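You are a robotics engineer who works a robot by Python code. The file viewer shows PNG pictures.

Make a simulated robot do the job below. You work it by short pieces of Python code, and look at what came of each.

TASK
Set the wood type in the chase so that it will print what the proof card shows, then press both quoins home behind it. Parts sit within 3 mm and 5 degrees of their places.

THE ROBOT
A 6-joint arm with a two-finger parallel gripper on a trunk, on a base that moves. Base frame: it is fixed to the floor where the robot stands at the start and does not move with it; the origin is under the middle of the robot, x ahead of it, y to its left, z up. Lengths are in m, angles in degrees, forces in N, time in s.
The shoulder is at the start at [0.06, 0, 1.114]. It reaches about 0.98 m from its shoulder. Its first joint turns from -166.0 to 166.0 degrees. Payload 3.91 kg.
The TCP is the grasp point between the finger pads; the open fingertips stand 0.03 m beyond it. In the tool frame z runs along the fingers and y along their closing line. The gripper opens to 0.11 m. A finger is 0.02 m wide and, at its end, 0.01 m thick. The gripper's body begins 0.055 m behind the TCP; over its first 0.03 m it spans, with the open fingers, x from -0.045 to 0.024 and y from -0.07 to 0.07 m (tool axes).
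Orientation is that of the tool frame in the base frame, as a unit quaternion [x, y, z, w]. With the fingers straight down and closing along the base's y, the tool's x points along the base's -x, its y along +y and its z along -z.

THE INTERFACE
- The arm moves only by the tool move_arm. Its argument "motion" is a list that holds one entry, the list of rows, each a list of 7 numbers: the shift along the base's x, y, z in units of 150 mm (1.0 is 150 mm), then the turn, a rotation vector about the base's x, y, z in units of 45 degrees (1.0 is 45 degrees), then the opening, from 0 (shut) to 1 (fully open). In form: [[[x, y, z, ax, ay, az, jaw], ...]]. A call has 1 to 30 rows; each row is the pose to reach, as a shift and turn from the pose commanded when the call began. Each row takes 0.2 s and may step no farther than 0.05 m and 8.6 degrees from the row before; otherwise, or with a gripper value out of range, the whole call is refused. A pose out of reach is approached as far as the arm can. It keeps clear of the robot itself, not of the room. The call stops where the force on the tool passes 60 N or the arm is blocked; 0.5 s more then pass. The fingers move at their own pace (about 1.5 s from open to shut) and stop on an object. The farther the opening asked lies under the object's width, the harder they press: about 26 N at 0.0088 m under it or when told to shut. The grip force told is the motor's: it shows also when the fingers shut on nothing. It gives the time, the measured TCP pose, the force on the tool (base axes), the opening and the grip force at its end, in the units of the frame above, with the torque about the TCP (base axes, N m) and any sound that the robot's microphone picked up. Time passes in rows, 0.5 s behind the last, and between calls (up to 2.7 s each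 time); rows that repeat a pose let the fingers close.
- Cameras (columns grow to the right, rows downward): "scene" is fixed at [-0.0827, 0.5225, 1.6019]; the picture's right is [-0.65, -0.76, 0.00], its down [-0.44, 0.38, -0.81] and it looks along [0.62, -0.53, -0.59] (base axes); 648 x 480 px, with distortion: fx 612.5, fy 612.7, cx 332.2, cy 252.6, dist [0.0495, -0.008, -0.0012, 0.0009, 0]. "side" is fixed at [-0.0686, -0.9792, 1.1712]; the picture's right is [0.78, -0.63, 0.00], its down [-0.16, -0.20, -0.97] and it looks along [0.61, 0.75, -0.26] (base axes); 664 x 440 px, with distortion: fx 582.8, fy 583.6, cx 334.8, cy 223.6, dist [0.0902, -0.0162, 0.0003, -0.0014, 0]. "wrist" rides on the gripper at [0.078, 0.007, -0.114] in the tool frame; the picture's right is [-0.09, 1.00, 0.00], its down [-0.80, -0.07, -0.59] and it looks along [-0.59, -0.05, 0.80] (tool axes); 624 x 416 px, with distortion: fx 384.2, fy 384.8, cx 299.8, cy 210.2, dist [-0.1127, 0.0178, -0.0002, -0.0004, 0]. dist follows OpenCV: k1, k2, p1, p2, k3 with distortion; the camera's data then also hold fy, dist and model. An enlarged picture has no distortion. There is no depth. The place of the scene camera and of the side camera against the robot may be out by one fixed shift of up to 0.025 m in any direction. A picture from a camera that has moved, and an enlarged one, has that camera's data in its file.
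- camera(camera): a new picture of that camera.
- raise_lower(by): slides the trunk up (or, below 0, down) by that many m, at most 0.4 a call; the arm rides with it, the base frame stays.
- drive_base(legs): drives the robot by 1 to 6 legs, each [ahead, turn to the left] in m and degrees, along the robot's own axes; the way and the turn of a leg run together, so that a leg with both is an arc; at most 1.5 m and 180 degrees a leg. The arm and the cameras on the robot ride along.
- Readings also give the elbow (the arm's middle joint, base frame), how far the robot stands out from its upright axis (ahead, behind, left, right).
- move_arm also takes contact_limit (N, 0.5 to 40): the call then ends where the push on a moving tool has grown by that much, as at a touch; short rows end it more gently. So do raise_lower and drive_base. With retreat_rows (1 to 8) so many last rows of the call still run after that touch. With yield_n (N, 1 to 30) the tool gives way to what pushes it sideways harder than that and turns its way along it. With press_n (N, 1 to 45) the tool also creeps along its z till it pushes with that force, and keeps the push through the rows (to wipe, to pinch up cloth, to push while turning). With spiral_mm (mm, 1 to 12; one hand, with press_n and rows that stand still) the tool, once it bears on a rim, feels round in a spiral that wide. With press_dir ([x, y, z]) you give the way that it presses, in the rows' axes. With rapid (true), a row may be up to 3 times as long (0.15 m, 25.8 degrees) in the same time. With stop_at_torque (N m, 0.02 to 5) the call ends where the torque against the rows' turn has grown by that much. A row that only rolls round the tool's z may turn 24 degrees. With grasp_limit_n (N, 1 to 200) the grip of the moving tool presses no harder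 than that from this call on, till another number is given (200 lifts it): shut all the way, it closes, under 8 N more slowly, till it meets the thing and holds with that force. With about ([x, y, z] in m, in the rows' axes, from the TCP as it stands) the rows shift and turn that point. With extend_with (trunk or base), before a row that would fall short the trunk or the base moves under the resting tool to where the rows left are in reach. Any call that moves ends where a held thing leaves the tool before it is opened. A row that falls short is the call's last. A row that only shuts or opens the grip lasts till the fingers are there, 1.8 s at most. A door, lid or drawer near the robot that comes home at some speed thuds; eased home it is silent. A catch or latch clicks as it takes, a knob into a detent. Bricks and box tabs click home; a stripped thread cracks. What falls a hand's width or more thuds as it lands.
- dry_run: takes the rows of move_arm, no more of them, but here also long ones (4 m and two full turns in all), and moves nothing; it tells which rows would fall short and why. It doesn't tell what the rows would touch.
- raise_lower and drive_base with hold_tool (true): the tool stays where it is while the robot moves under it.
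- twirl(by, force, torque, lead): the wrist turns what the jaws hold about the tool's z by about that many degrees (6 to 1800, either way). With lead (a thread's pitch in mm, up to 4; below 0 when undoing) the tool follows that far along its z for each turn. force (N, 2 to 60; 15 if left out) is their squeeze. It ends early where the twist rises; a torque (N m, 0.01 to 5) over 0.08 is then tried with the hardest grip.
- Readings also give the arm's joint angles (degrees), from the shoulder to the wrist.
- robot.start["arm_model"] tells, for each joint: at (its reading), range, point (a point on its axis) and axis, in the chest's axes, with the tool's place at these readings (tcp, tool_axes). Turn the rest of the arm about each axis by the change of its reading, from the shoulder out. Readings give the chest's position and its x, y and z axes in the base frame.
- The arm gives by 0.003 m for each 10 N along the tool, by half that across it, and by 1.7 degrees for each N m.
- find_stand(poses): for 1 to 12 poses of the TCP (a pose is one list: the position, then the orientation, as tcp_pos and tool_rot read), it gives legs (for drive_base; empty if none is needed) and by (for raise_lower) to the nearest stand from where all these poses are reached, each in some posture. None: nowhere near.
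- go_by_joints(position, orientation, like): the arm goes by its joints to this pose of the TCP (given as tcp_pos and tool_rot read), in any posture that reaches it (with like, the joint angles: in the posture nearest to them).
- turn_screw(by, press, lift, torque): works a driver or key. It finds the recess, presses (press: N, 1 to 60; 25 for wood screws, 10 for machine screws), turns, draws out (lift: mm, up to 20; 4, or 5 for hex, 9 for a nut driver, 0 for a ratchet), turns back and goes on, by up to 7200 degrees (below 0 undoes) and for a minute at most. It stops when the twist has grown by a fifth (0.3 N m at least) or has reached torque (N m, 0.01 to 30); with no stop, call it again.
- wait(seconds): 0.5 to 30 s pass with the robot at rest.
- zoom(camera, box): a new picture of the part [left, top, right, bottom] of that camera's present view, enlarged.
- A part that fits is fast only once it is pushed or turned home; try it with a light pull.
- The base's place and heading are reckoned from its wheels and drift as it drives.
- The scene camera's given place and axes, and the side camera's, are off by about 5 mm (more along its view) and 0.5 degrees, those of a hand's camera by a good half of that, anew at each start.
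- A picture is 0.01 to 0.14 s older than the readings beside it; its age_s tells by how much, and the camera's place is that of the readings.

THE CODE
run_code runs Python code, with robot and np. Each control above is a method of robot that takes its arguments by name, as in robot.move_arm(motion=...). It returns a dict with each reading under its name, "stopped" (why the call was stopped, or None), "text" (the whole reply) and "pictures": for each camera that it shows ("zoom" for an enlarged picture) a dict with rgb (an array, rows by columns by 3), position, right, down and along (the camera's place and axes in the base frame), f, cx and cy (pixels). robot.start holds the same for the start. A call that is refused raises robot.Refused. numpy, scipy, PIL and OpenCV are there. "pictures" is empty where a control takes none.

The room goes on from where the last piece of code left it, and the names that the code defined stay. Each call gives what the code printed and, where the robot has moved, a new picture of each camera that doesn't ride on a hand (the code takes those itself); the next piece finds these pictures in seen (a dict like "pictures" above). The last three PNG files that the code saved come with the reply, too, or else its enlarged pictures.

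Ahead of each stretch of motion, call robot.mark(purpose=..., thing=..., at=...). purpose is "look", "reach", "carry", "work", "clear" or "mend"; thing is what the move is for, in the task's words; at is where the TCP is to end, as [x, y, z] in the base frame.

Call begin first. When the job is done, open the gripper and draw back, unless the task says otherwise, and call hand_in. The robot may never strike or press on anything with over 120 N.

Request:
begin()

```text
The code runs in /workdir/runs/start0.
time: 0.0
tcp_pos: [0.2052, -0.4145, 1.1663]
tool_rot: [0.0, 1.0, 0.0, 0.0]
contact_force: [-0.7, 0.6, -0.1]
torque: [-0.02, 0.01, 0.01]
gripper_width: 0.1102
grip_force: 0.1
joint angles: [70.6, 7.9, 0.0, 109.1, 0.0, 63.0, -70.6]
elbow: [0.0912, -0.086, 1.5039]
trunk travel left (down, up): [-0.539, 0.071]
robot x, y, heading: [-0.0005, -0.0023, 0.2]
stands out: [0.26, 0.26, 0.263, 0.484]
chest position: [-0.0001, -0.0003, 1.1128]
chest axes: [[1.0, 0.0, 0.0], [0.0, 1.0, 0.0], [0.0, 0.0, 1.0]]
at 0 s; pictures: scene, side
```

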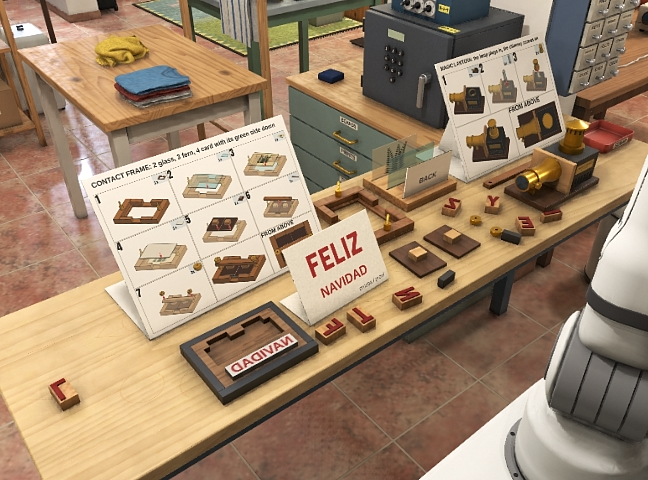

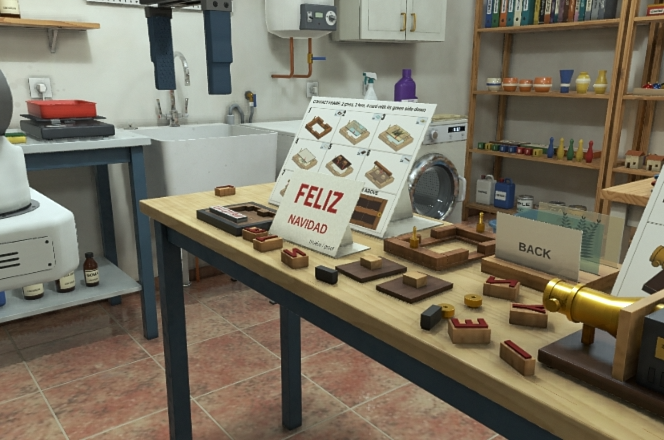

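```python
from PIL import Image
import cv2
print(robot.start.keys())
for k,v in robot.start.items():
    if k not in ('pictures','text'): print(k,v)
for k,v in robot.start['pictures'].items():
    print(k,{a:b for a,b in v.items() if a!='rgb'})
def sv(p,name):
    Image.fromarray(np.asarray(p['rgb']).astype(np.uint8)).save(name)
z1=robot.zoom(camera='scene',box=[170,285,330,410])['pictures']['zoom'];sv(z1,'z1.png')
z2=robot.zoom(camera='scene',box=[300,250,470,370])['pictures']['zoom'];sv(z2,'z2.png')
z3=robot.zoom(camera='scene',box=[425,170,585,290])['pictures']['zoom'];sv(z3,'z3.png')
print({a:b for a,b in z1.items() if a!='rgb'},z1['rgb'].shape)
```

```text
dict_keys(['stopped', 'text', 'time', 'tcp_pos', 'tool_rot', 'contact_force', 'torque', 'gripper_width', 'grip_force', 'joint angles', 'elbow', 'trunk travel left (down, up)', 'robot x, y, heading', 'stands out', 'chest position', 'chest axes', 'pictures', 'arm_model'])
stopped None
time 0.0
tcp_pos [0.2052, -0.4145, 1.1663]
tool_rot [0.0, 1.0, 0.0, 0.0]
contact_force [-0.7, 0.6, -0.1]
torque [-0.02, 0.01, 0.01]
gripper_width 0.1102
grip_force 0.1
joint angles [70.6, 7.9, 0.0, 109.1, 0.0, 63.0, -70.6]
elbow [0.0912, -0.086, 1.5039]
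trunk travel left (down, up) [-0.539, 0.071]
robot x, y, heading [-0.0005, -0.0023, 0.2]
stands out [0.26, 0.26, 0.263, 0.484]
chest position [-0.0001, -0.0003, 1.1128]
chest axes [[1.0, 0.0, 0.0], [0.0, 1.0, 0.0], [0.0, 0.0, 1.0]]
arm_model {'at': [70.64, 7.87, 0.0, 109.1, -0.01, 63.03, -70.64], 'range': [[-164.0, 164.0], [-84.0, 118.0], [0.0, 0.0], [2.0, 147.0], [-164.0, 164.0], [-115.0, 115.0], [-172.0, 172.0]], 'point': [[0.06, 0.0, -0.1598], [0.06, 0.0, 0.0002], [0.0654, -0.0155, 0.119], [0.0906, -0.087, 0.3912], [0.1312, -0.2027, 0.3712], [0.2056, -0.4143, 0.2571], [0.2056, -0.4143, 0.1871]], 'axis': [[0.0, 0.0, -1.0], [0.9434, 0.3316, 0.0], [0.0, 0.0, 0.0], [0.9434, 0.3316, 0.0], [0.2955, -0.8409, -0.4535], [0.9434, 0.3316, -0.0001], [-0.0001, -0.0001, -1.0]], 'slides': [False, False, False, False, False, False, False], 'tcp': [0.2056, -0.4143, 0.0521], 'tool_axes': [[-1.0, -0.0001, 0.0001], [-0.0001, 1.0, -0.0001], [-0.0001, -0.0001, -1.0]]}
scene {'position': array([-0.0827,  0.5225,  1.6019]), 'right': array([-0.6507, -0.7593,  0.    ]), 'down': array([-0.4448,  0.3812, -0.8105]), 'along': array([ 0.6154, -0.5274, -0.5858]), 'f': 612.5, 'cx': 332.2, 'cy': 252.6, 'fy': 612.7, 'dist': array([ 0.0495, -0.008 , -0.0012,  0.0009,  0.    ]), 'model': 'radial', 'age_s': 0.094}
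wrist {'position': array([ 0.1272, -0.4075,  1.2785]), 'right': array([8.780e-02, 9.961e-01, 9.000e-04]), 'down': array([ 0.8012, -0.0712,  0.594 ]), 'along': array([ 0.5918, -0.0515, -0.8045]), 'f': 384.2, 'cx': 299.8, 'cy': 210.2, 'fy': 384.8, 'dist': array([-0.1127,  0.0178, -0.0002, -0.0004,  0.    ]), 'model': 'radial', 'age_s': 0.108}
side {'position': array([-0.0686, -0.9792,  1.1712]), 'right': array([ 0.7752, -0.6318,  0.    ]), 'down': array([-0.164 , -0.2012, -0.9657]), 'along': array([ 0.6101,  0.7486, -0.2596]), 'f': 582.8, 'cx': 334.8, 'cy': 223.6, 'fy': 583.6, 'dist': array([ 0.0902, -0.0162,  0.0003, -0.0014,  0.    ]), 'model': 'radial', 'age_s': 0.089}
{'position': array([-0.0827,  0.5225,  1.6019]), 'right': array([-0.6507, -0.7593,  0.    ]), 'down': array([-0.4448,  0.3812, -0.8105]), 'along': array([ 0.6154, -0.5274, -0.5858]), 'f': 2365.0, 'cx': 640.4, 'cy': -125.0, 'age_s': 0.094} (481, 648, 3)
at 0 s; pictures: z1.png, z2.png, z3.png
```

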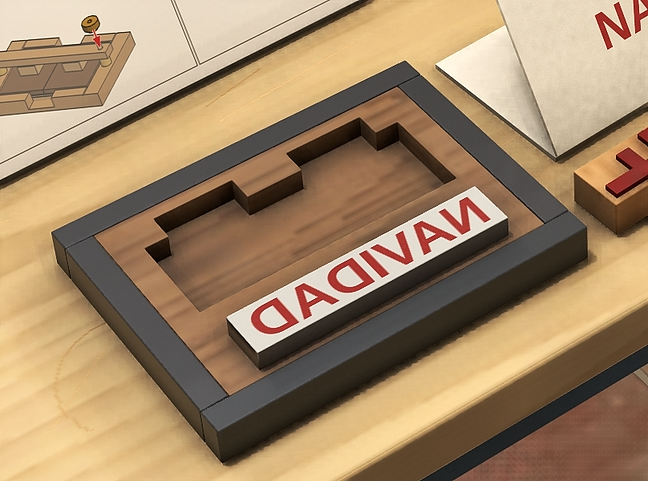

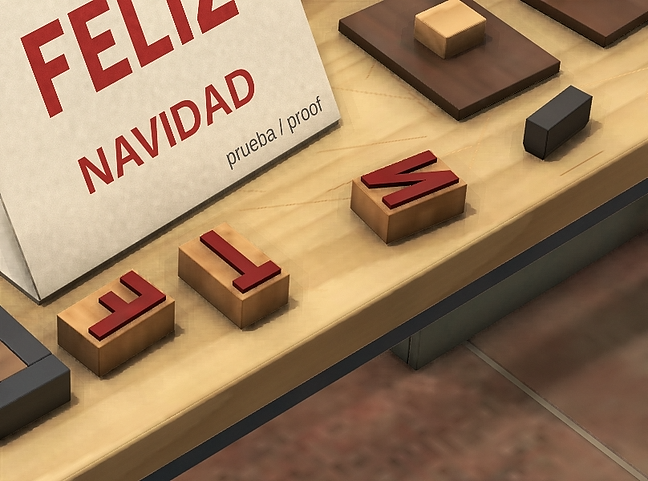

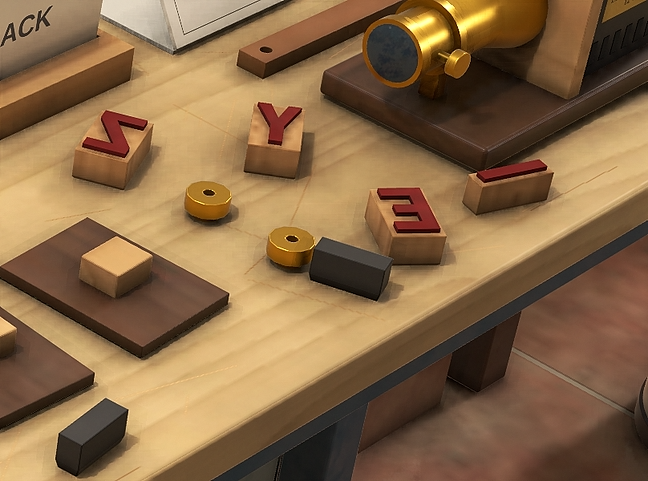

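```python
w0=robot.camera(camera='wrist')['pictures']['wrist'];sv(w0,'w0.png')
z4=robot.zoom(camera='side',box=[180,170,350,290])['pictures']['zoom'];sv(z4,'z4.png')
z5=robot.zoom(camera='side',box=[400,265,570,385])['pictures']['zoom'];sv(z5,'z5.png')
```

```text
at 0 s; pictures: w0.png, z4.png, z5.png
```

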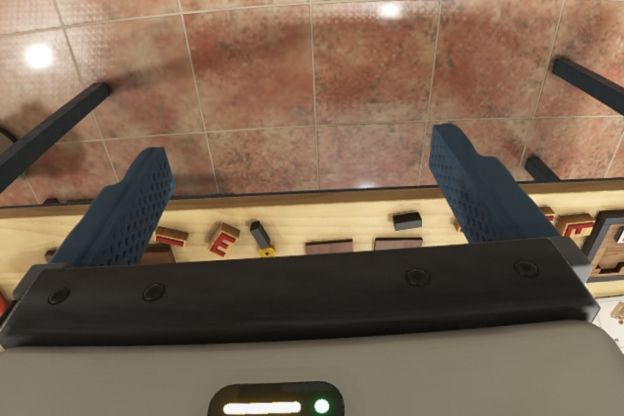

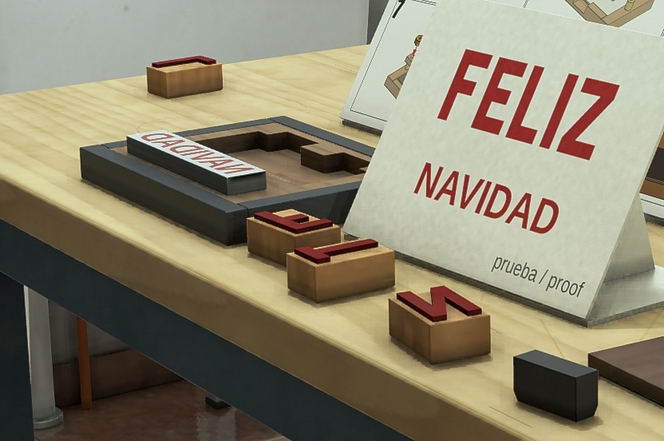

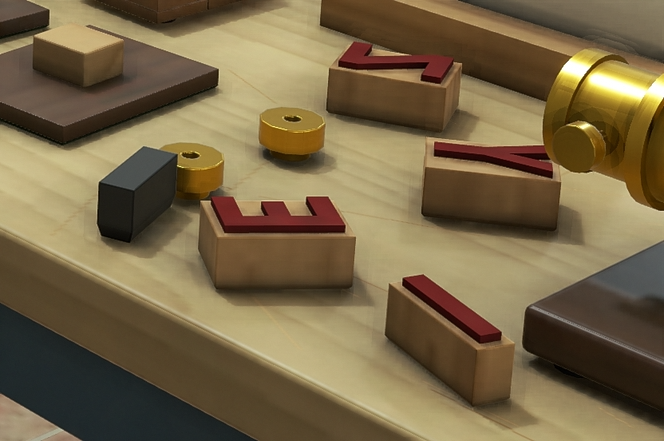

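```python
def ray(p,u,v):
    f=p['f'];fy=p.get('fy',f)
    if 'dist' in p and p['dist'] is not None:
        K=np.array([[f,0,p['cx']],[0,fy,p['cy']],[0,0,1.]])
        x,y=cv2.undistortPoints(np.array([[[u,v]]],float),K,np.array(p['dist'],float))[0,0]
    else:
        x=(u-p['cx'])/f;y=(v-p['cy'])/fy
    d=x*np.array(p['right'])+y*np.array(p['down'])+np.array(p['along'])
    return np.array(p['position'],float),d/np.linalg.norm(d)
def onz(p,u,v,z):
    o,d=ray(p,u,v);return o+d*(z-o[2])/d[2]
def proj(p,X):
    X=np.atleast_2d(np.array(X,float))-np.array(p['position'])
    x=X@p['right']/(X@p['along']);y=X@p['down']/(X@p['along'])
    if 'dist' in p and p['dist'] is not None:
        k1,k2,p1,p2,k3=p['dist'];r2=x*x+y*y;s=1+k1*r2+k2*r2*r2+k3*r2**3
        x,y=x*s+2*p1*x*y+p2*(r2+2*x*x),y*s+p1*(r2+2*y*y)+2*p2*x*y
    return np.stack([x*p['f']+p['cx'],y*p.get('fy',p['f'])+p['cy']],-1)
def tri(*obs):
    A=np.zeros((3,3));b=np.zeros(3);R=[]
    for p,u,v in obs:
        o,d=ray(p,u,v);M=np.eye(3)-np.outer(d,d);A+=M;b+=M@o;R.append((o,M))
    X=np.linalg.solve(A,b)
    return X,[round(float(np.linalg.norm(M@(X-o))),4) for o,M in R]
np.set_printoptions(precision=4,suppress=True)
# chase corners
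print('chase near-left top',tri((z1,218,431),(z4,80,148)))
print('chase near-right top',tri((z1,587,226),(z4,224,214)))
print('chase near-right bottom',tri((z1,586,260),(z4,224,246)))
print('navidad',tri((z1,508,217),(z4,227,178)),tri((z1,259,352),(z4,127,137)))
print('N near bottom',tri((z2,466,210),(z4,430,364)),tri((z2,388,243),(z4,389,334)))
print('E',tri((z3,443,263),(z5,216,289)))
za=robot.zoom(camera='scene',box=[20,360,110,427])['pictures']['zoom'];sv(za,'za.png')
zb=robot.zoom(camera='scene',box=[195,300,305,382])['pictures']['zoom'];sv(zb,'zb.png')
zc=robot.zoom(camera='side',box=[190,175,300,248])['pictures']['zoom'];sv(zc,'zc.png')
```

```text
chase near-left top (array([0.5144, 0.2339, 0.8548]), [0.005, 0.005])
chase near-right top (array([0.5085, 0.045 , 0.8537]), [0.0052, 0.0052])
chase near-right bottom (array([0.5081, 0.0464, 0.8344]), [0.0047, 0.0047])
navidad (array([0.5275, 0.0747, 0.8649]), [0.0045, 0.0045]) (array([0.531 , 0.2023, 0.8652]), [0.005, 0.005])
N near bottom (array([ 0.4825, -0.1903,  0.8347]), [0.0044, 0.0044]) (array([ 0.4909, -0.1428,  0.8349]), [0.0039, 0.0039])
E (array([ 0.4785, -0.5476,  0.8334]), [0.0029, 0.0029])
at 0 s; pictures: za.png, zb.png, zc.png
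```

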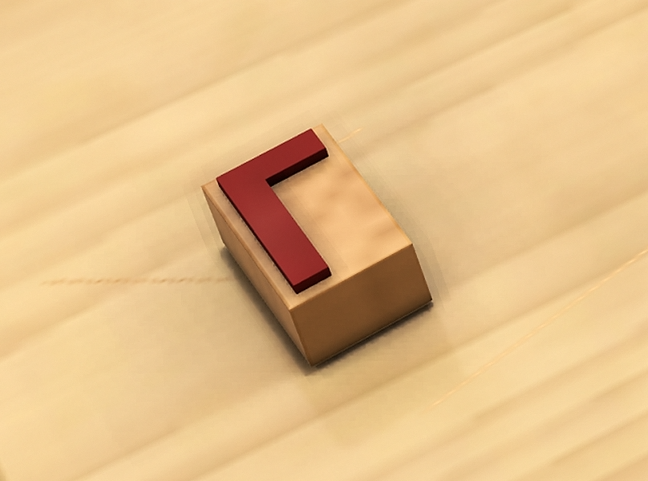

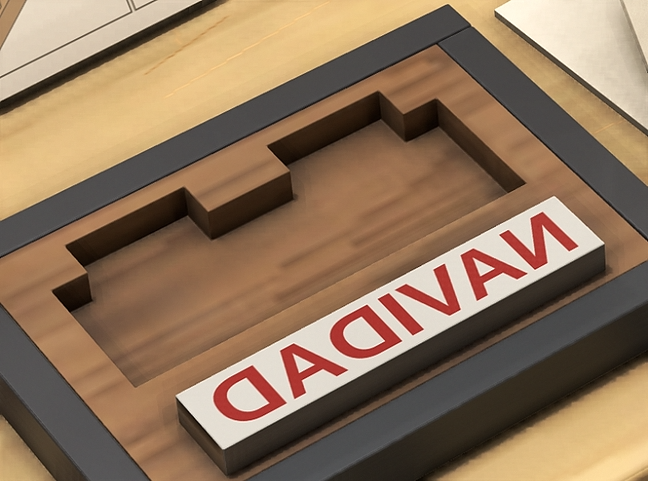

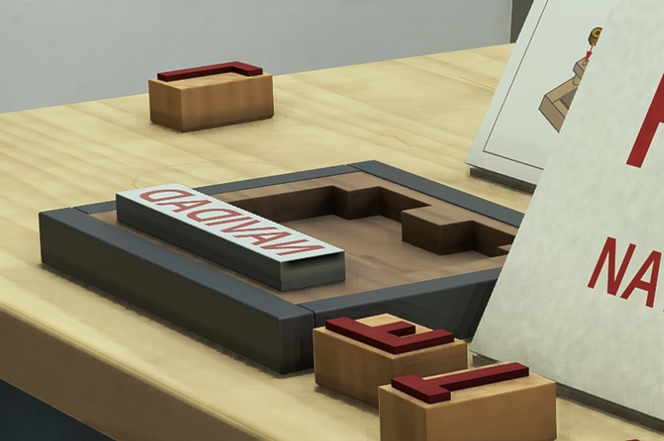

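```python
def ortho(p,xr,yr,z,res=0.0003,grid=0.01):
    # up = +x, right = -y
    xs=np.arange(xr[1],xr[0],-res);ys=np.arange(yr[1],yr[0],-res)
    Y,X=np.meshgrid(ys,xs)
    P=np.stack([X.ravel(),Y.ravel(),np.full(X.size,z)],-1)
    uv=proj(p,P).astype(np.float32).reshape(X.shape+(2,))
    im=cv2.remap(np.asarray(p['rgb']).astype(np.uint8),uv[...,0],uv[...,1],cv2.INTER_CUBIC)
    im=np.ascontiguousarray(im)
    if grid:
        for gx in np.arange(np.ceil(xr[0]/grid)*grid,xr[1],grid):
            r=int(round((xr[1]-gx)/res));cv2.line(im,(0,r),(8,r),(0,255,255),1);cv2.putText(im,'%.0f'%(gx*1000),(10,r+4),0,0.35,(0,255,255),1)
        for gy in np.arange(np.ceil(yr[0]/grid)*grid,yr[1],grid):
            c=int(round((yr[1]-gy)/res));cv2.line(im,(c,0),(c,8),(0,255,255),1)
            if round(gy/grid)%2==0: cv2.putText(im,'%.0f'%(gy*1000),(c-10,20),0,0.35,(0,255,255),1)
    return im
S=robot.start['pictures']['scene'];D=robot.start['pictures']['side']
Image.fromarray(ortho(S,(0.42,0.85),(-0.7,0.5),0.856,res=0.001,grid=0.05)).save('o1.png')
Image.fromarray(ortho(z1,(0.49,0.68),(0.02,0.26),0.854,res=0.0003)).save('o2.png')
Image.fromarray(ortho(z3,(0.43,0.66),(-0.68,-0.40),0.856,res=0.0003)).save('o3.png')
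```

```text
at 0 s; pictures: o1.png, o2.png, o3.png
```

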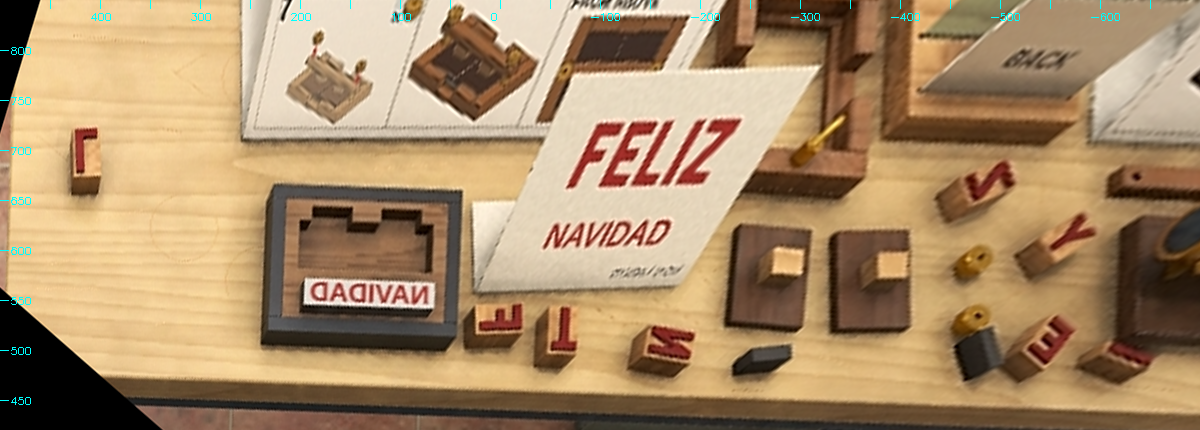

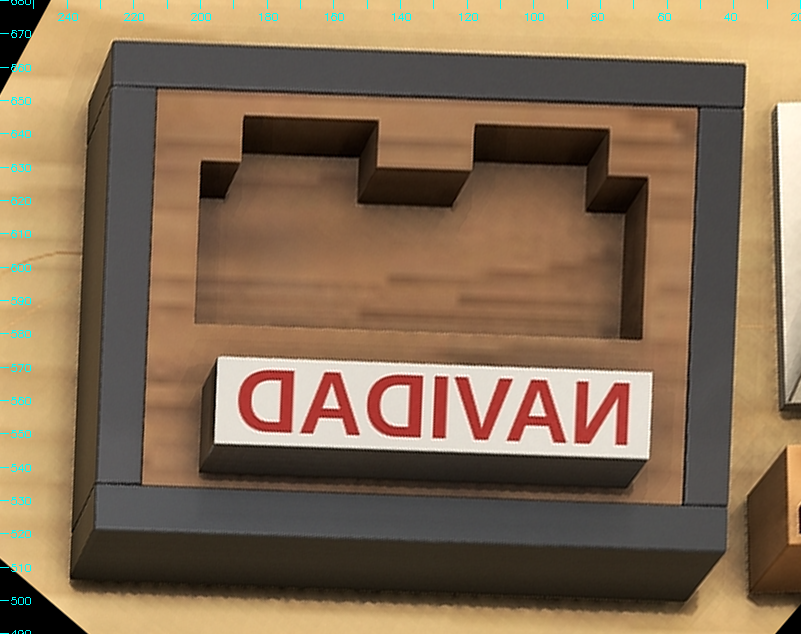

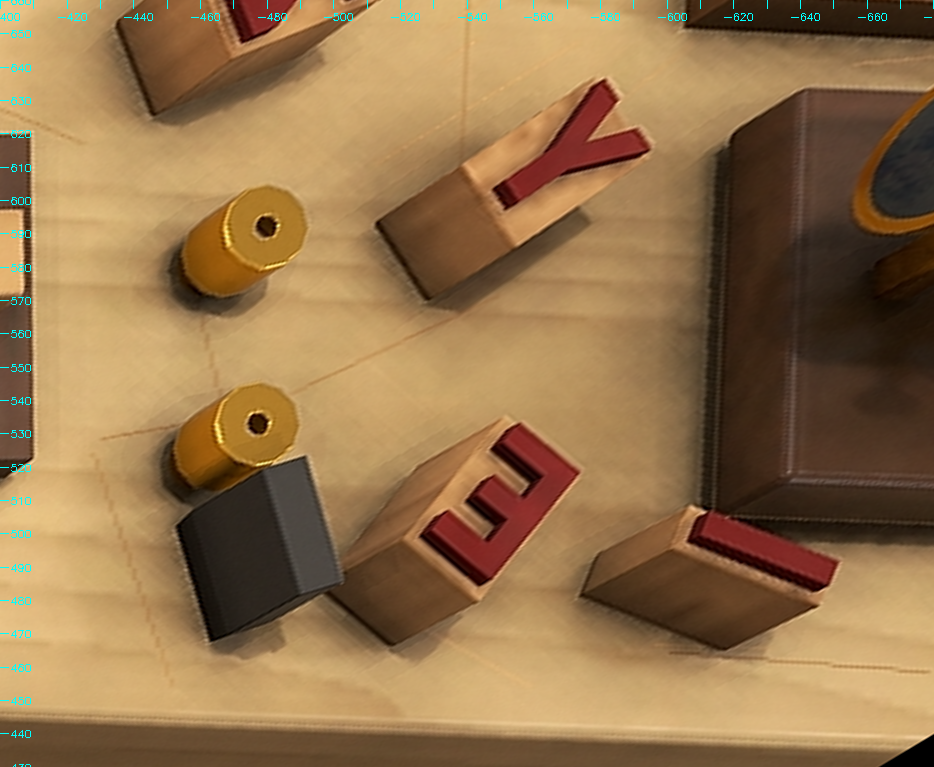

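```python
def zm(cam,X,s=6.0):
    p={'scene':S,'side':D}[cam];H,W=p['rgb'].shape[:2]
    u,v=proj(p,X)[0];w=W/s/2;h=H/s/2
    u=min(max(u,w),W-w);v=min(max(v,h),H-h)
    return robot.zoom(camera=cam,box=[int(round(u-w)),int(round(v-h)),int(round(u+w)),int(round(v+h))])['pictures']['zoom']
ZS={};ZD={}
for n,X in dict(F=[0.525,0,0.845],E=[0.495,-0.54,0.845],I=[0.49,-0.62,0.845],Z=[0.655,-0.47,0.845],Q1=[0.49,-0.265,0.845],Q2=[0.495,-0.48,0.845],L=[0.69,0.415,0.845]).items():
    ZS[n]=zm('scene',X);ZD[n]=zm('side',X)
def pair(a,b,name):
    A=np.asarray(a['rgb']);B=np.asarray(b['rgb']);h=max(A.shape[0],B.shape[0])
    im=np.zeros((h,A.shape[1]+B.shape[1],3),np.uint8);im[:A.shape[0],:A.shape[1]]=A;im[:B.shape[0],A.shape[1]:]=B
    Image.fromarray(im).save(name)
pair(ZS['F'],ZD['F'],'pF.png');pair(ZS['E'],ZD['E'],'pE.png');pair(ZS['Z'],ZD['Z'],'pZ.png')
```

```text
at 0 s; pictures: pF.png, pE.png, pZ.png
```

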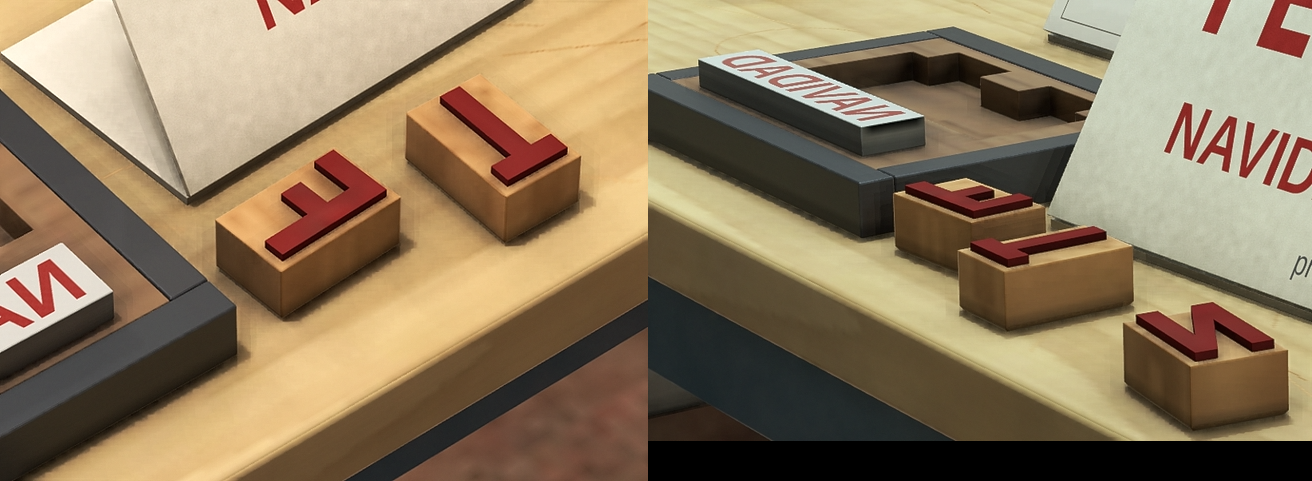

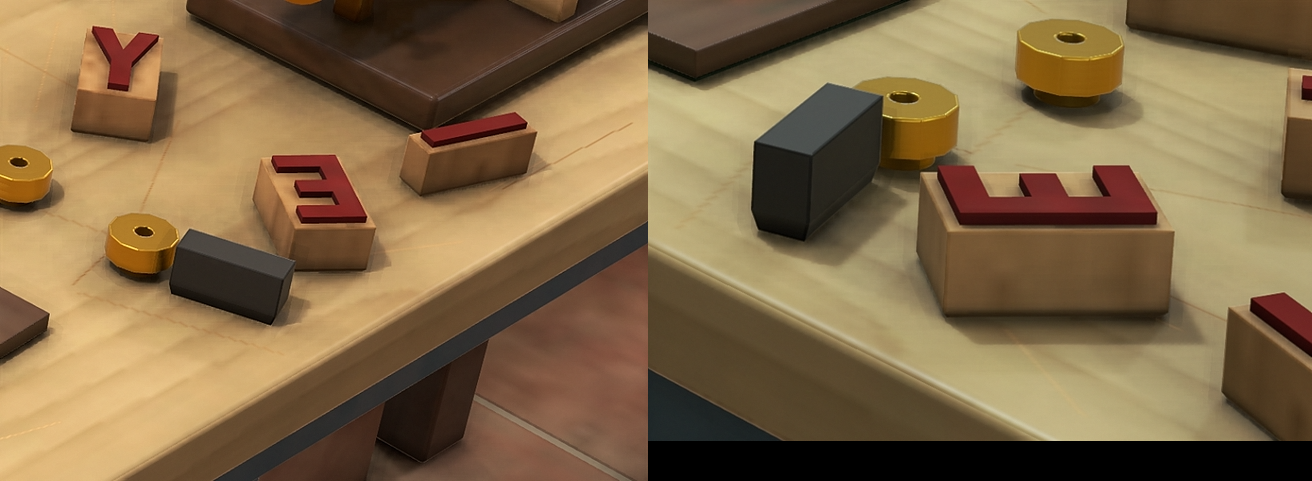

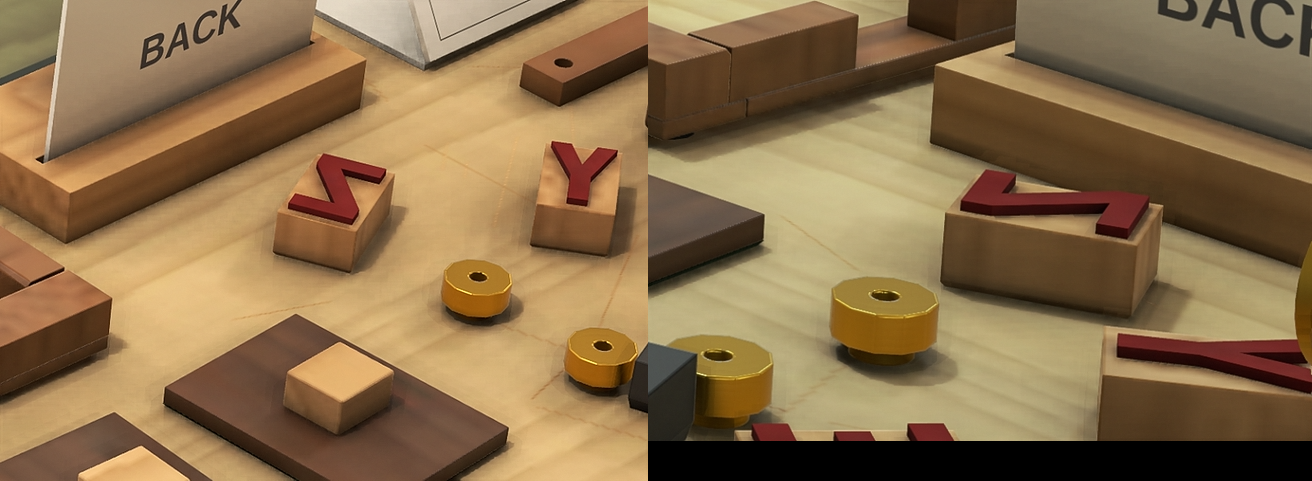

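```python
pair(ZS['Q1'],ZD['Q1'],'pQ.png')
cs=zm('scene',[0.6,-0.08,0.89],3.5);cd=zm('side',[0.6,-0.08,0.89],3.5);pair(cs,cd,'pC.png')
gd=robot.zoom(camera='side',box=[110,0,276,110])['pictures']['zoom'];sv(gd,'gd.png')
t=np.array(robot.start['tcp_pos'])
for s in (1,-1):
    for dx in (0.01,-0.01):
        print(s,dx,proj(gd,t+[dx,s*0.055,-0.03]),proj(gd,t+[dx,s*0.065,-0.03]))
```

```text
1 0.01 [[269.8346 389.9366]] [[254.1961 388.4249]]
1 -0.01 [[200.049 392.479]] [[184.9276 390.9089]]
-1 0.01 [[469.2678 409.2146]] [[490.3259 411.2502]]
-1 -0.01 [[393.4755 412.563 ]] [[413.9631 414.6903]]
at 0 s; pictures: pQ.png, pC.png, gd.png
```

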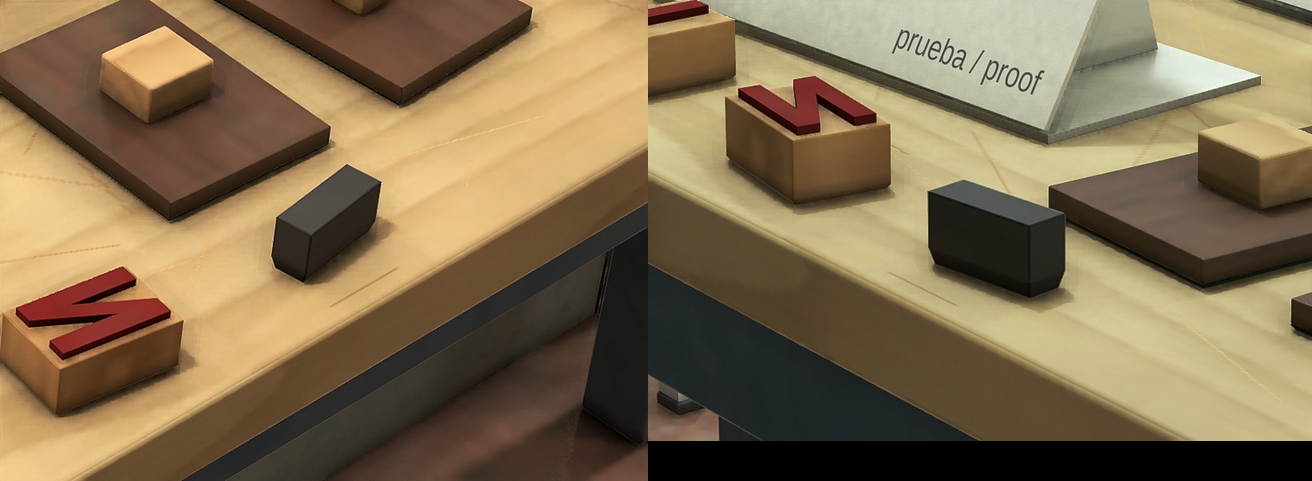

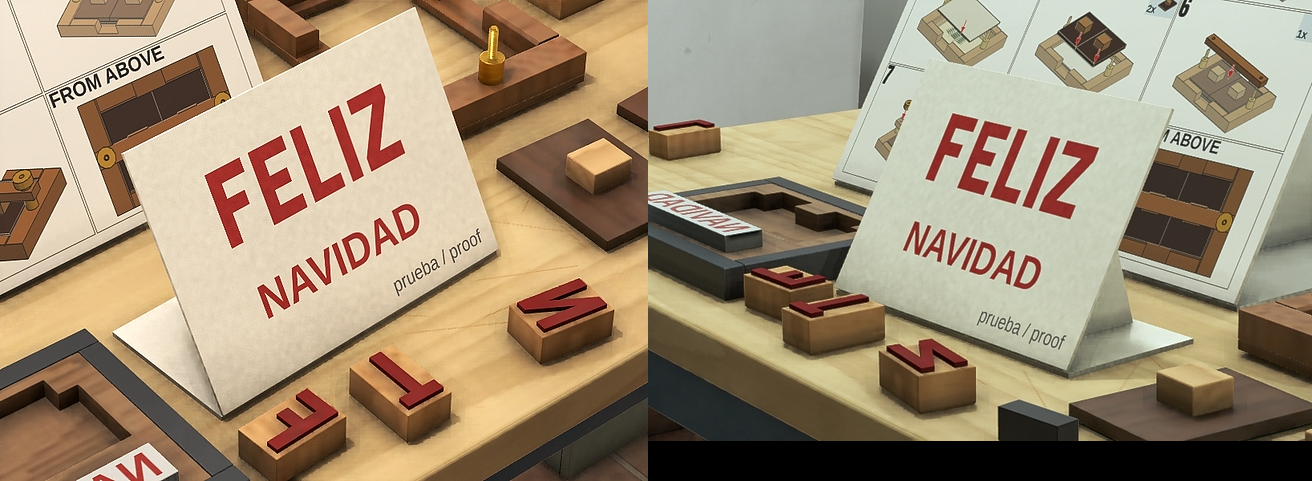

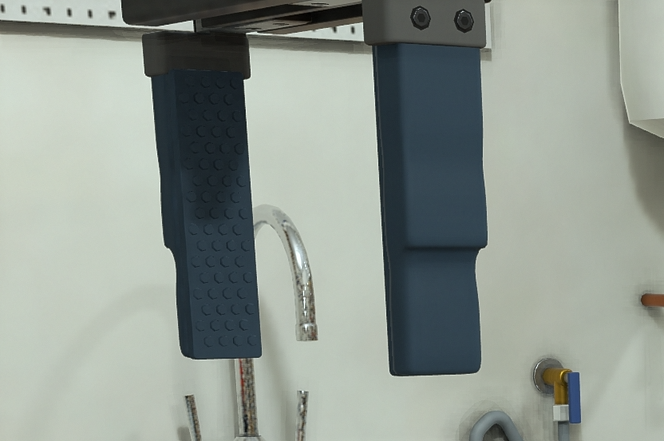

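```python
wa=robot.zoom(camera='wrist',box=[150,190,300,290])['pictures']['zoom'];sv(wa,'wa.png')
wb=robot.zoom(camera='wrist',box=[300,175,450,275])['pictures']['zoom'];sv(wb,'wb.png')
wc=robot.zoom(camera='wrist',box=[500,190,624,273])['pictures']['zoom'];sv(wc,'wc.png')
```

```text
at 0 s; pictures: wa.png, wb.png, wc.png
```

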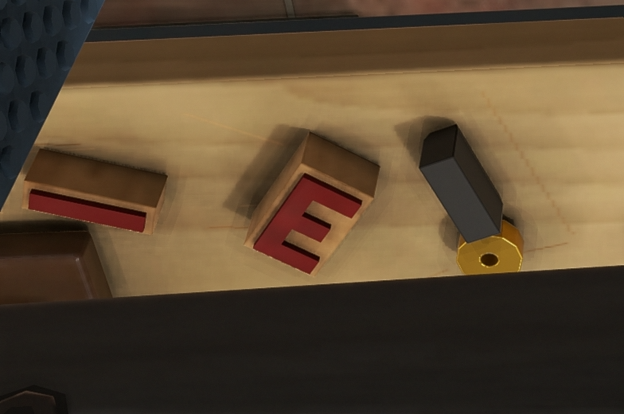

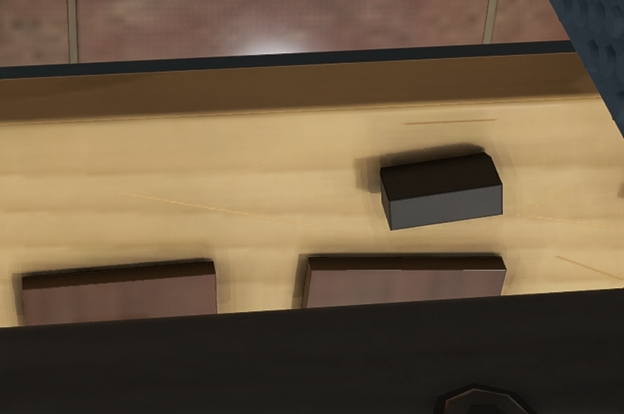

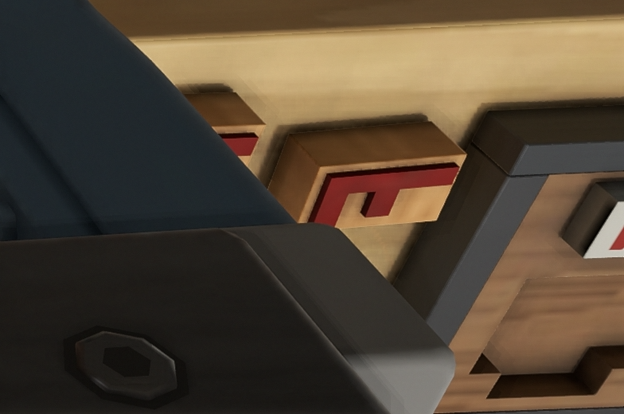

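```python
from scipy.optimize import least_squares
from scipy.spatial.transform import Rotation as Rot
s,d,w='s','d','w'
OB={
'F_nl':[(s,ZS['F'],281,265),(d,ZD['F'],246,193),(w,wc,466,153)],
'F_nr':[(s,ZS['F'],401,196),(w,wc,322,166)],
'F_fl':[(s,ZS['F'],216,216),(w,wc,437,221)],
'E_a':[(s,ZS['E'],376,225),(d,ZD['E'],298,230),(w,wa,303,162)],
'E_b':[(s,ZS['E'],294,225),(d,ZD['E'],271,174),(w,wa,374,197)],
'E_c':[(d,ZD['E'],526,231),(w,wa,245,245)],
'E_d':[(s,ZS['E'],261,157),(w,wa,313,277)],
'E_a0':[(s,ZS['E'],367,270),(d,ZD['E'],296,315),(w,wa,308,131)],
'Q1a':[(s,ZS['Q1'],311,235),(d,ZD['Q1'],280,191),(w,wb,502,184)],
'Q1b':[(s,ZS['Q1'],381,181),(d,ZD['Q1'],382,225),(w,wb,390,201)],
'Q1c':[(s,ZS['Q1'],347,165),(d,ZD['Q1'],416,212),(w,wb,390,229)],
'Q1d':[(s,ZS['Q1'],277,217),(d,ZD['Q1'],314,180),(w,wb,502,213)],
'C_nr':[(s,z1,587,226),(d,zc,279,319),(w,wc,526,146)],
'C_nl':[(s,z1,218,431),(d,zc,39,212)],
'C_fl':[(s,z1,52,231),(d,zc,375,160)],
'N_nr':[(s,z1,508,217),(d,zc,280,262)],
'N_fr':[(s,z1,475,186),(d,zc,345,251)],
'N_nl':[(s,z1,259,352),(d,zc,116,193)],
'nut':[(s,ZS['E'],143,231),(d,ZD['E'],256,97),(w,wa,488,260)],
'card_tr':[(s,cs,415,7),(d,cd,524,110)],
'card_tl':[(s,cs,123,152),(d,cd,281,61)],
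'card_br':[(s,cs,499,251),(d,cd,423,370)],
'L_nr0':[(s,za,432,299),(d,zc,182,131)],
'L_nr':[(s,za,413,244),(d,zc,181,88)],
'L_nl':[(s,za,292,310),(d,zc,149,80)],
'Z_a':[(s,ZS['Z'],357,229),(d,ZD['Z'],296,215)],
'Z_b':[(s,ZS['Z'],394,174),(d,ZD['Z'],488,243)],
'Z_a0':[(s,ZS['Z'],351,272),(d,ZD['Z'],293,283)],
}
def adj(p,dp,dr):
    q=dict(p);R=Rot.from_rotvec(dr).as_matrix()
    q['position']=np.array(p['position'])+dp
    for k in('right','down','along'):q[k]=R@np.array(p[k])
    return q
names=list(OB)
X0=np.array([tri(*[o[1:] for o in OB[n]])[0] for n in names])
t0=np.array(robot.start['tcp_pos'])
FI=[(t0+[-0.01,0.055,-0.03],192,358),(t0+[0.01,0.055,-0.03],261,357),(t0+[-0.01,-0.065,-0.03],399,376),(t0+[0.01,-0.065,-0.03],480,374)]
def cams(x):
    return {'s':(x[0:3]+x[3:6],x[6:9]),'d':(x[0:3]+x[9:12],x[12:15]),'w':(x[15:18],x[18:21])}
def res(x):
    c=cams(x);X=x[21:].reshape(-1,3);r=[]
    for n,P in zip(names,X):
        for k,p,u,v in OB[n]: r+=list((proj(adj(p,*c[k]),P)[0]-[u,v])/1.5)
    for P,u,v in FI: r+=list((proj(adj(gd,*c['d']),P)[0]-[u,v])/6)
    r+=list(x[0:3]/0.015)+list(x[3:6]/0.004)+list(x[6:9]/0.006)+list(x[9:12]/0.004)+list(x[12:15]/0.006)+list(x[15:18]/0.002)+list(x[18:21]/0.004)
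    I=names.index
    for grp in (['F_nl','F_nr','F_fl','E_a','E_b','E_c','E_d','L_nr','L_nl','Z_a','Z_b'],['C_nr','C_nl','C_fl'],['E_a0','L_nr0','Z_a0']):
        z=X[[I(g) for g in grp],2];r+=list((z-z.mean())/0.0005)
    return np.array(r)
sol=least_squares(res,np.r_[np.zeros(21),X0.ravel()],loss='soft_l1',x_scale=0.01)
CC=cams(sol.x);print(CC,sol.cost)
PT=dict(zip(names,sol.x[21:].reshape(-1,3)))
for n in names:print(n,PT[n])
```

```text
{'s': (array([-0.0082, -0.0071, -0.0094]), array([-0.0022,  0.0045,  0.0023])), 'd': (array([-0.0044, -0.0078, -0.0071]), array([-0.0023,  0.0002, -0.0039])), 'w': (array([0.0002, 0.    , 0.0002]), array([-0.0045,  0.0006, -0.0021]))} 18.169585170067048
F_nl [0.5075 0.0148 0.8424]
F_nr [ 0.5083 -0.0323  0.8424]
F_fl [0.5368 0.0158 0.8428]
E_a [ 0.4736 -0.5567  0.8426]
E_b [ 0.4924 -0.5338  0.8422]
E_c [ 0.5113 -0.5867  0.8422]
E_d [ 0.5294 -0.5644  0.8424]
E_a0 [ 0.4735 -0.5576  0.8234]
Q1a [ 0.4799 -0.2628  0.8431]
Q1b [ 0.484  -0.3021  0.8433]
Q1c [ 0.4972 -0.3008  0.8433]
Q1d [ 0.4932 -0.2614  0.8431]
C_nr [0.5053 0.0339 0.8419]
C_nl [0.5109 0.2239 0.842 ]
C_fl [0.6569 0.2185 0.842 ]
N_nr [0.5235 0.0641 0.8526]
N_fr [0.5491 0.0631 0.8526]
N_nl [0.5274 0.1923 0.8528]
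nut [ 0.5313 -0.497   0.8372]
card_tr [ 0.6442 -0.2012  0.9553]
card_tl [0.6369 0.0076 0.9552]
card_br [ 0.5712 -0.2054  0.8262]
L_nr0 [0.6635 0.3919 0.8236]
L_nr [0.6631 0.3919 0.8424]
L_nl [0.662  0.4191 0.8423]
Z_a [ 0.6361 -0.4819  0.8423]
Z_b [ 0.6547 -0.5254  0.8427]
Z_a0 [ 0.6364 -0.4821  0.8235]
at 0 s; pictures: none, as the robot has not moved
```

```python
aS=lambda p:adj(p,*CC['s']);aD=lambda p:adj(p,*CC['d'])
zbb=aS(zb)
pk=dict(nl=(135,386),nr=(527,183),fr=(438,98),s1a=(405,114),s1b=(379,91),s1c=(266,145),s1d=(290,171),s2a=(208,211),s2b=(185,186),s2c=(65,244),s2d=(88,273),fl=(51,290))
PK={k:onz(zbb,*v,0.842) for k,v in pk.items()}
for k,v in PK.items():print(k,v)
n=np.linalg.norm
print('len',n(PK['nl']-PK['nr']),n(PK['fl']-PK['fr']),'depth',n(PK['nl']-PK['fl']),n(PK['nr']-PK['fr']))
print('slot',n(PK['s1a']-PK['s1b']),n(PK['s1b']-PK['s1c']),n(PK['s1c']-PK['s1d']),n(PK['s2a']-PK['s2b']),n(PK['s2b']-PK['s2c']),n(PK['s2c']-PK['s2d']))
for z in (0.828,0.829,0.83,0.831,0.832):print(z,proj(zbb,[*PK['s2a'][:2],z]),proj(zbb,[*PK['s1d'][:2],z]))
Image.fromarray(ortho(zbb,(0.565,0.655),(0.045,0.205),0.842,res=0.00015)).save('o1.png')
zt=0.8424
a=ortho(aS(ZS['F']),(0.485,0.555),(-0.045,0.025),zt,res=0.00015);b=ortho(aS(za),(0.65,0.72),(0.37,0.44),zt,res=0.00015);c=ortho(aS(ZS['Z']),(0.625,0.695),(-0.535,-0.465),zt,res=0.00015)
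Image.fromarray(np.hstack([a[:466,:466],b[:466,:466],c[:466,:466]])).save('o2.png')
a=ortho(aS(ZS['E']),(0.455,0.545),(-0.675,-0.475),zt,res=0.00015)
Image.fromarray(a).save('o3.png')
```

```text
nl [0.5726 0.1942 0.842 ]
nr [0.5677 0.0597 0.842 ]
fr [0.616  0.0579 0.842 ]
s1a [0.6166 0.0699 0.842 ]
s1b [0.6304 0.07   0.842 ]
s1c [0.6324 0.1104 0.842 ]
s1d [0.6181 0.1113 0.842 ]
s2a [0.6194 0.1397 0.842 ]
s2b [0.633  0.1391 0.842 ]
s2c [0.6348 0.1795 0.842 ]
s2d [0.62   0.1807 0.842 ]
fl [0.6209 0.1926 0.842 ]
len 0.13453973610541817 0.1347860741234038 depth 0.04832616758489618 0.04835954743877195
slot 0.013863423792764352 0.04050545048341635 0.014369439418127985 0.013615163579939596 0.04050552574045719 0.014832472517390841
0.828 [[212.4177 245.0447]] [[293.7413 204.9026]]
0.829 [[212.111  242.6362]] [[293.4821 202.5037]]
0.83 [[211.804  240.2251]] [[293.2226 200.1024]]
0.831 [[211.4966 237.8114]] [[292.9628 197.6984]]
0.832 [[211.1889 235.3951]] [[292.7028 195.2918]]
at 0 s; pictures: o1.png, o2.png, o3.png
```

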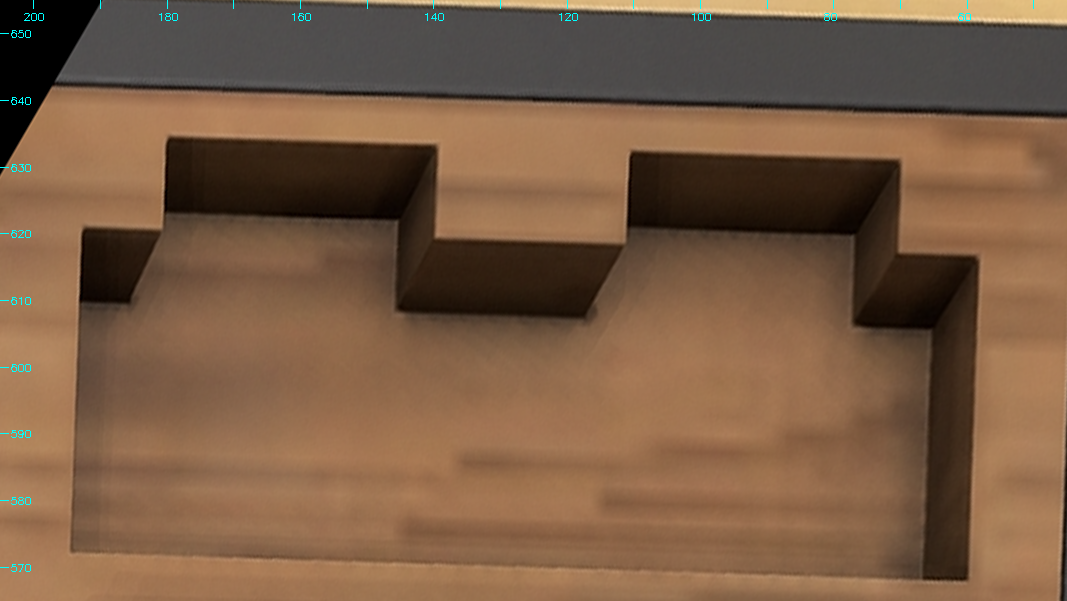

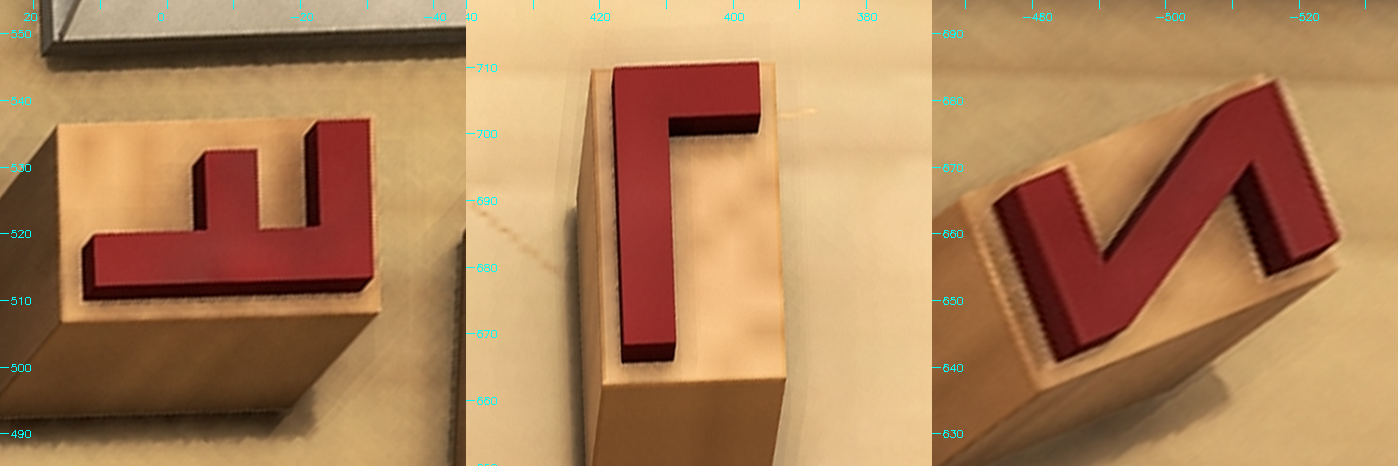

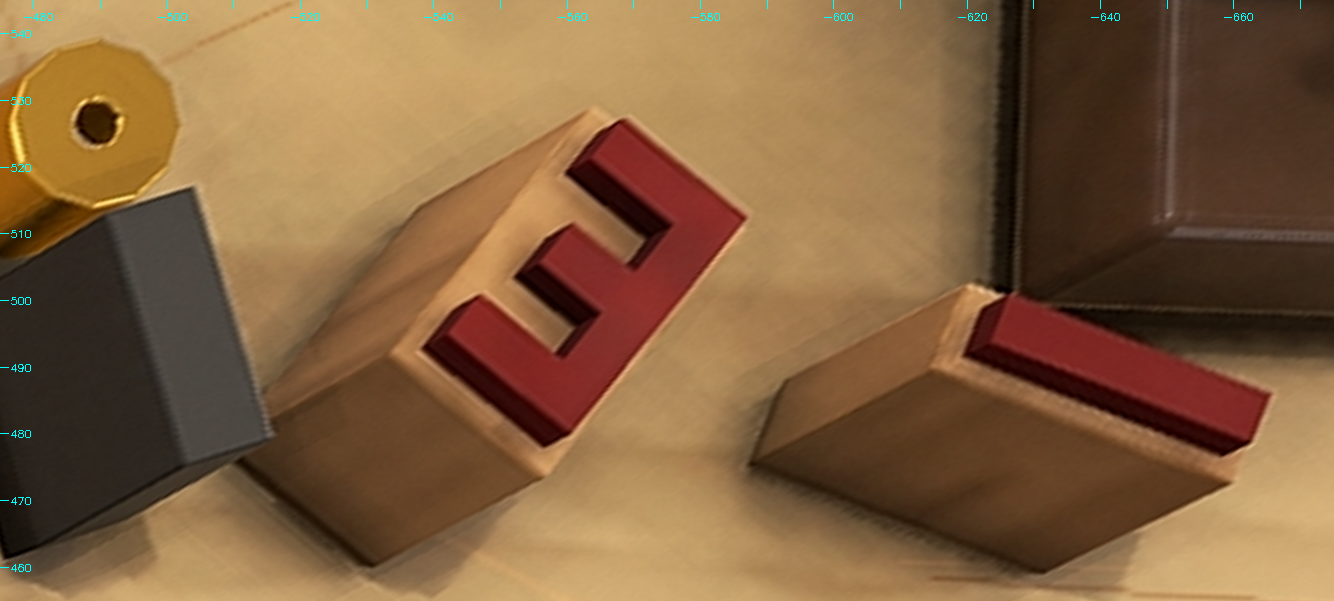

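```python
R0=Rot.from_quat([0,1,0,0])
def Rpsi(psi): return Rot.from_euler('z',psi,degrees=True)*R0
def top(p,pts,z=0.8424): return np.array([onz(p,u,v,z) for u,v in pts])
def o2w(xr1,yr1,res,u,v): return np.array([xr1-v*res,yr1-u*res])
G={}
def rect(c):  # corners in order: two at one end, then two at the other end (round)
    c=np.array(c);ctr=c.mean(0);a=(c[2]+c[3])/2-(c[0]+c[1])/2
    return ctr,np.degrees(np.arctan2(a[1],a[0])),np.linalg.norm(a),(np.linalg.norm(c[0]-c[1])+np.linalg.norm(c[2]-c[3]))/2
G['F']=rect([o2w(.555,.025,.00015,*q) for q in [(58,125),(61,322),(379,311),(376,116)]])
G['L']=rect([o2w(.72,.44,.00015,q[0]-466,q[1]) for q in [(592,69),(775,62),(786,378),(603,385)]])
G['Z']=rect([o2w(.695,-.465,.00015,q[0]-932,q[1]) for q in [(962,198),(1042,390),(1340,266),(1262,72)]])
G['E']=rect([o2w(.545,-.475,.00015,*q) for q in [(390,352),(545,477),(745,230),(593,107)]])
G['I']=rect([o2w(.545,-.475,.00015,*q) for q in [(973,282),(934,364),(1232,483),(1268,398)]])
G['Q1']=rect([PT[k][:2] for k in('Q1a','Q1d','Q1c','Q1b')])
G['Q2']=rect([onz(aD(ZD['E']),u-648,v,0.8432)[:2] for u,v in [(753,143),(812,153),(882,95),(828,84)]])
for k,v in G.items():print(k,v)
print('Q2 scene',rect([onz(aS(ZS['E']),u,v,0.8432)[:2] for u,v in [(283,278),(295,260),(189,229),(177,247)]]))
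poses=[[*G['F'][0],.866,*Rpsi(0).as_quat()],[*G['L'][0],.866,*Rpsi(-90).as_quat()],[*G['Z'][0],.866,*Rpsi(23).as_quat()],[*G['I'][0],.866,*Rpsi(-22).as_quat()],[*G['E'][0],.866,*Rpsi(51).as_quat()],[.592,.075,.873,*Rpsi(88).as_quat()]]
poses=[[float(a) for a in p] for p in poses]
print(robot.find_stand(poses=poses)['text'])
```

```text
F (array([ 0.5222, -0.0078]), np.float64(-88.19883948427757), np.float64(0.04772357907785207), np.float64(0.029403443765486766))
L (array([0.6865, 0.4065]), np.float64(-178.00633167495846), np.float64(0.04742870965986741), np.float64(0.027470074626764304))
Z (array([ 0.6603, -0.4979]), np.float64(-67.3121362950019), np.float64(0.0486115726962212), np.float64(0.03128199604642217))
E (array([ 0.5013, -0.5602]), np.float64(-39.32110050873855), np.float64(0.04769864384864625), np.float64(0.02959917626204985))
I (array([ 0.4877, -0.6403]), np.float64(-111.61793017914397), np.float64(0.04784000679347771), np.float64(0.013733343387327616))
Q1 (array([ 0.4886, -0.2818]), np.float64(-84.05419216912846), np.float64(0.03956665031535322), np.float64(0.013306038235514149))
Q2 (array([ 0.4961, -0.5017]), np.float64(17.203255276861626), np.float64(0.03919403283560619), np.float64(0.01318797238580336))
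Q2 scene (array([ 0.4955, -0.5023]), np.float64(19.201623230694004), np.float64(0.03900510354744812), np.float64(0.013612614884409173))
legs: [[0.0, -26.6], [0.1677, 0.0], [0.0, 26.6]]
by: 0.0
at 0 s; pictures: scene, side
```

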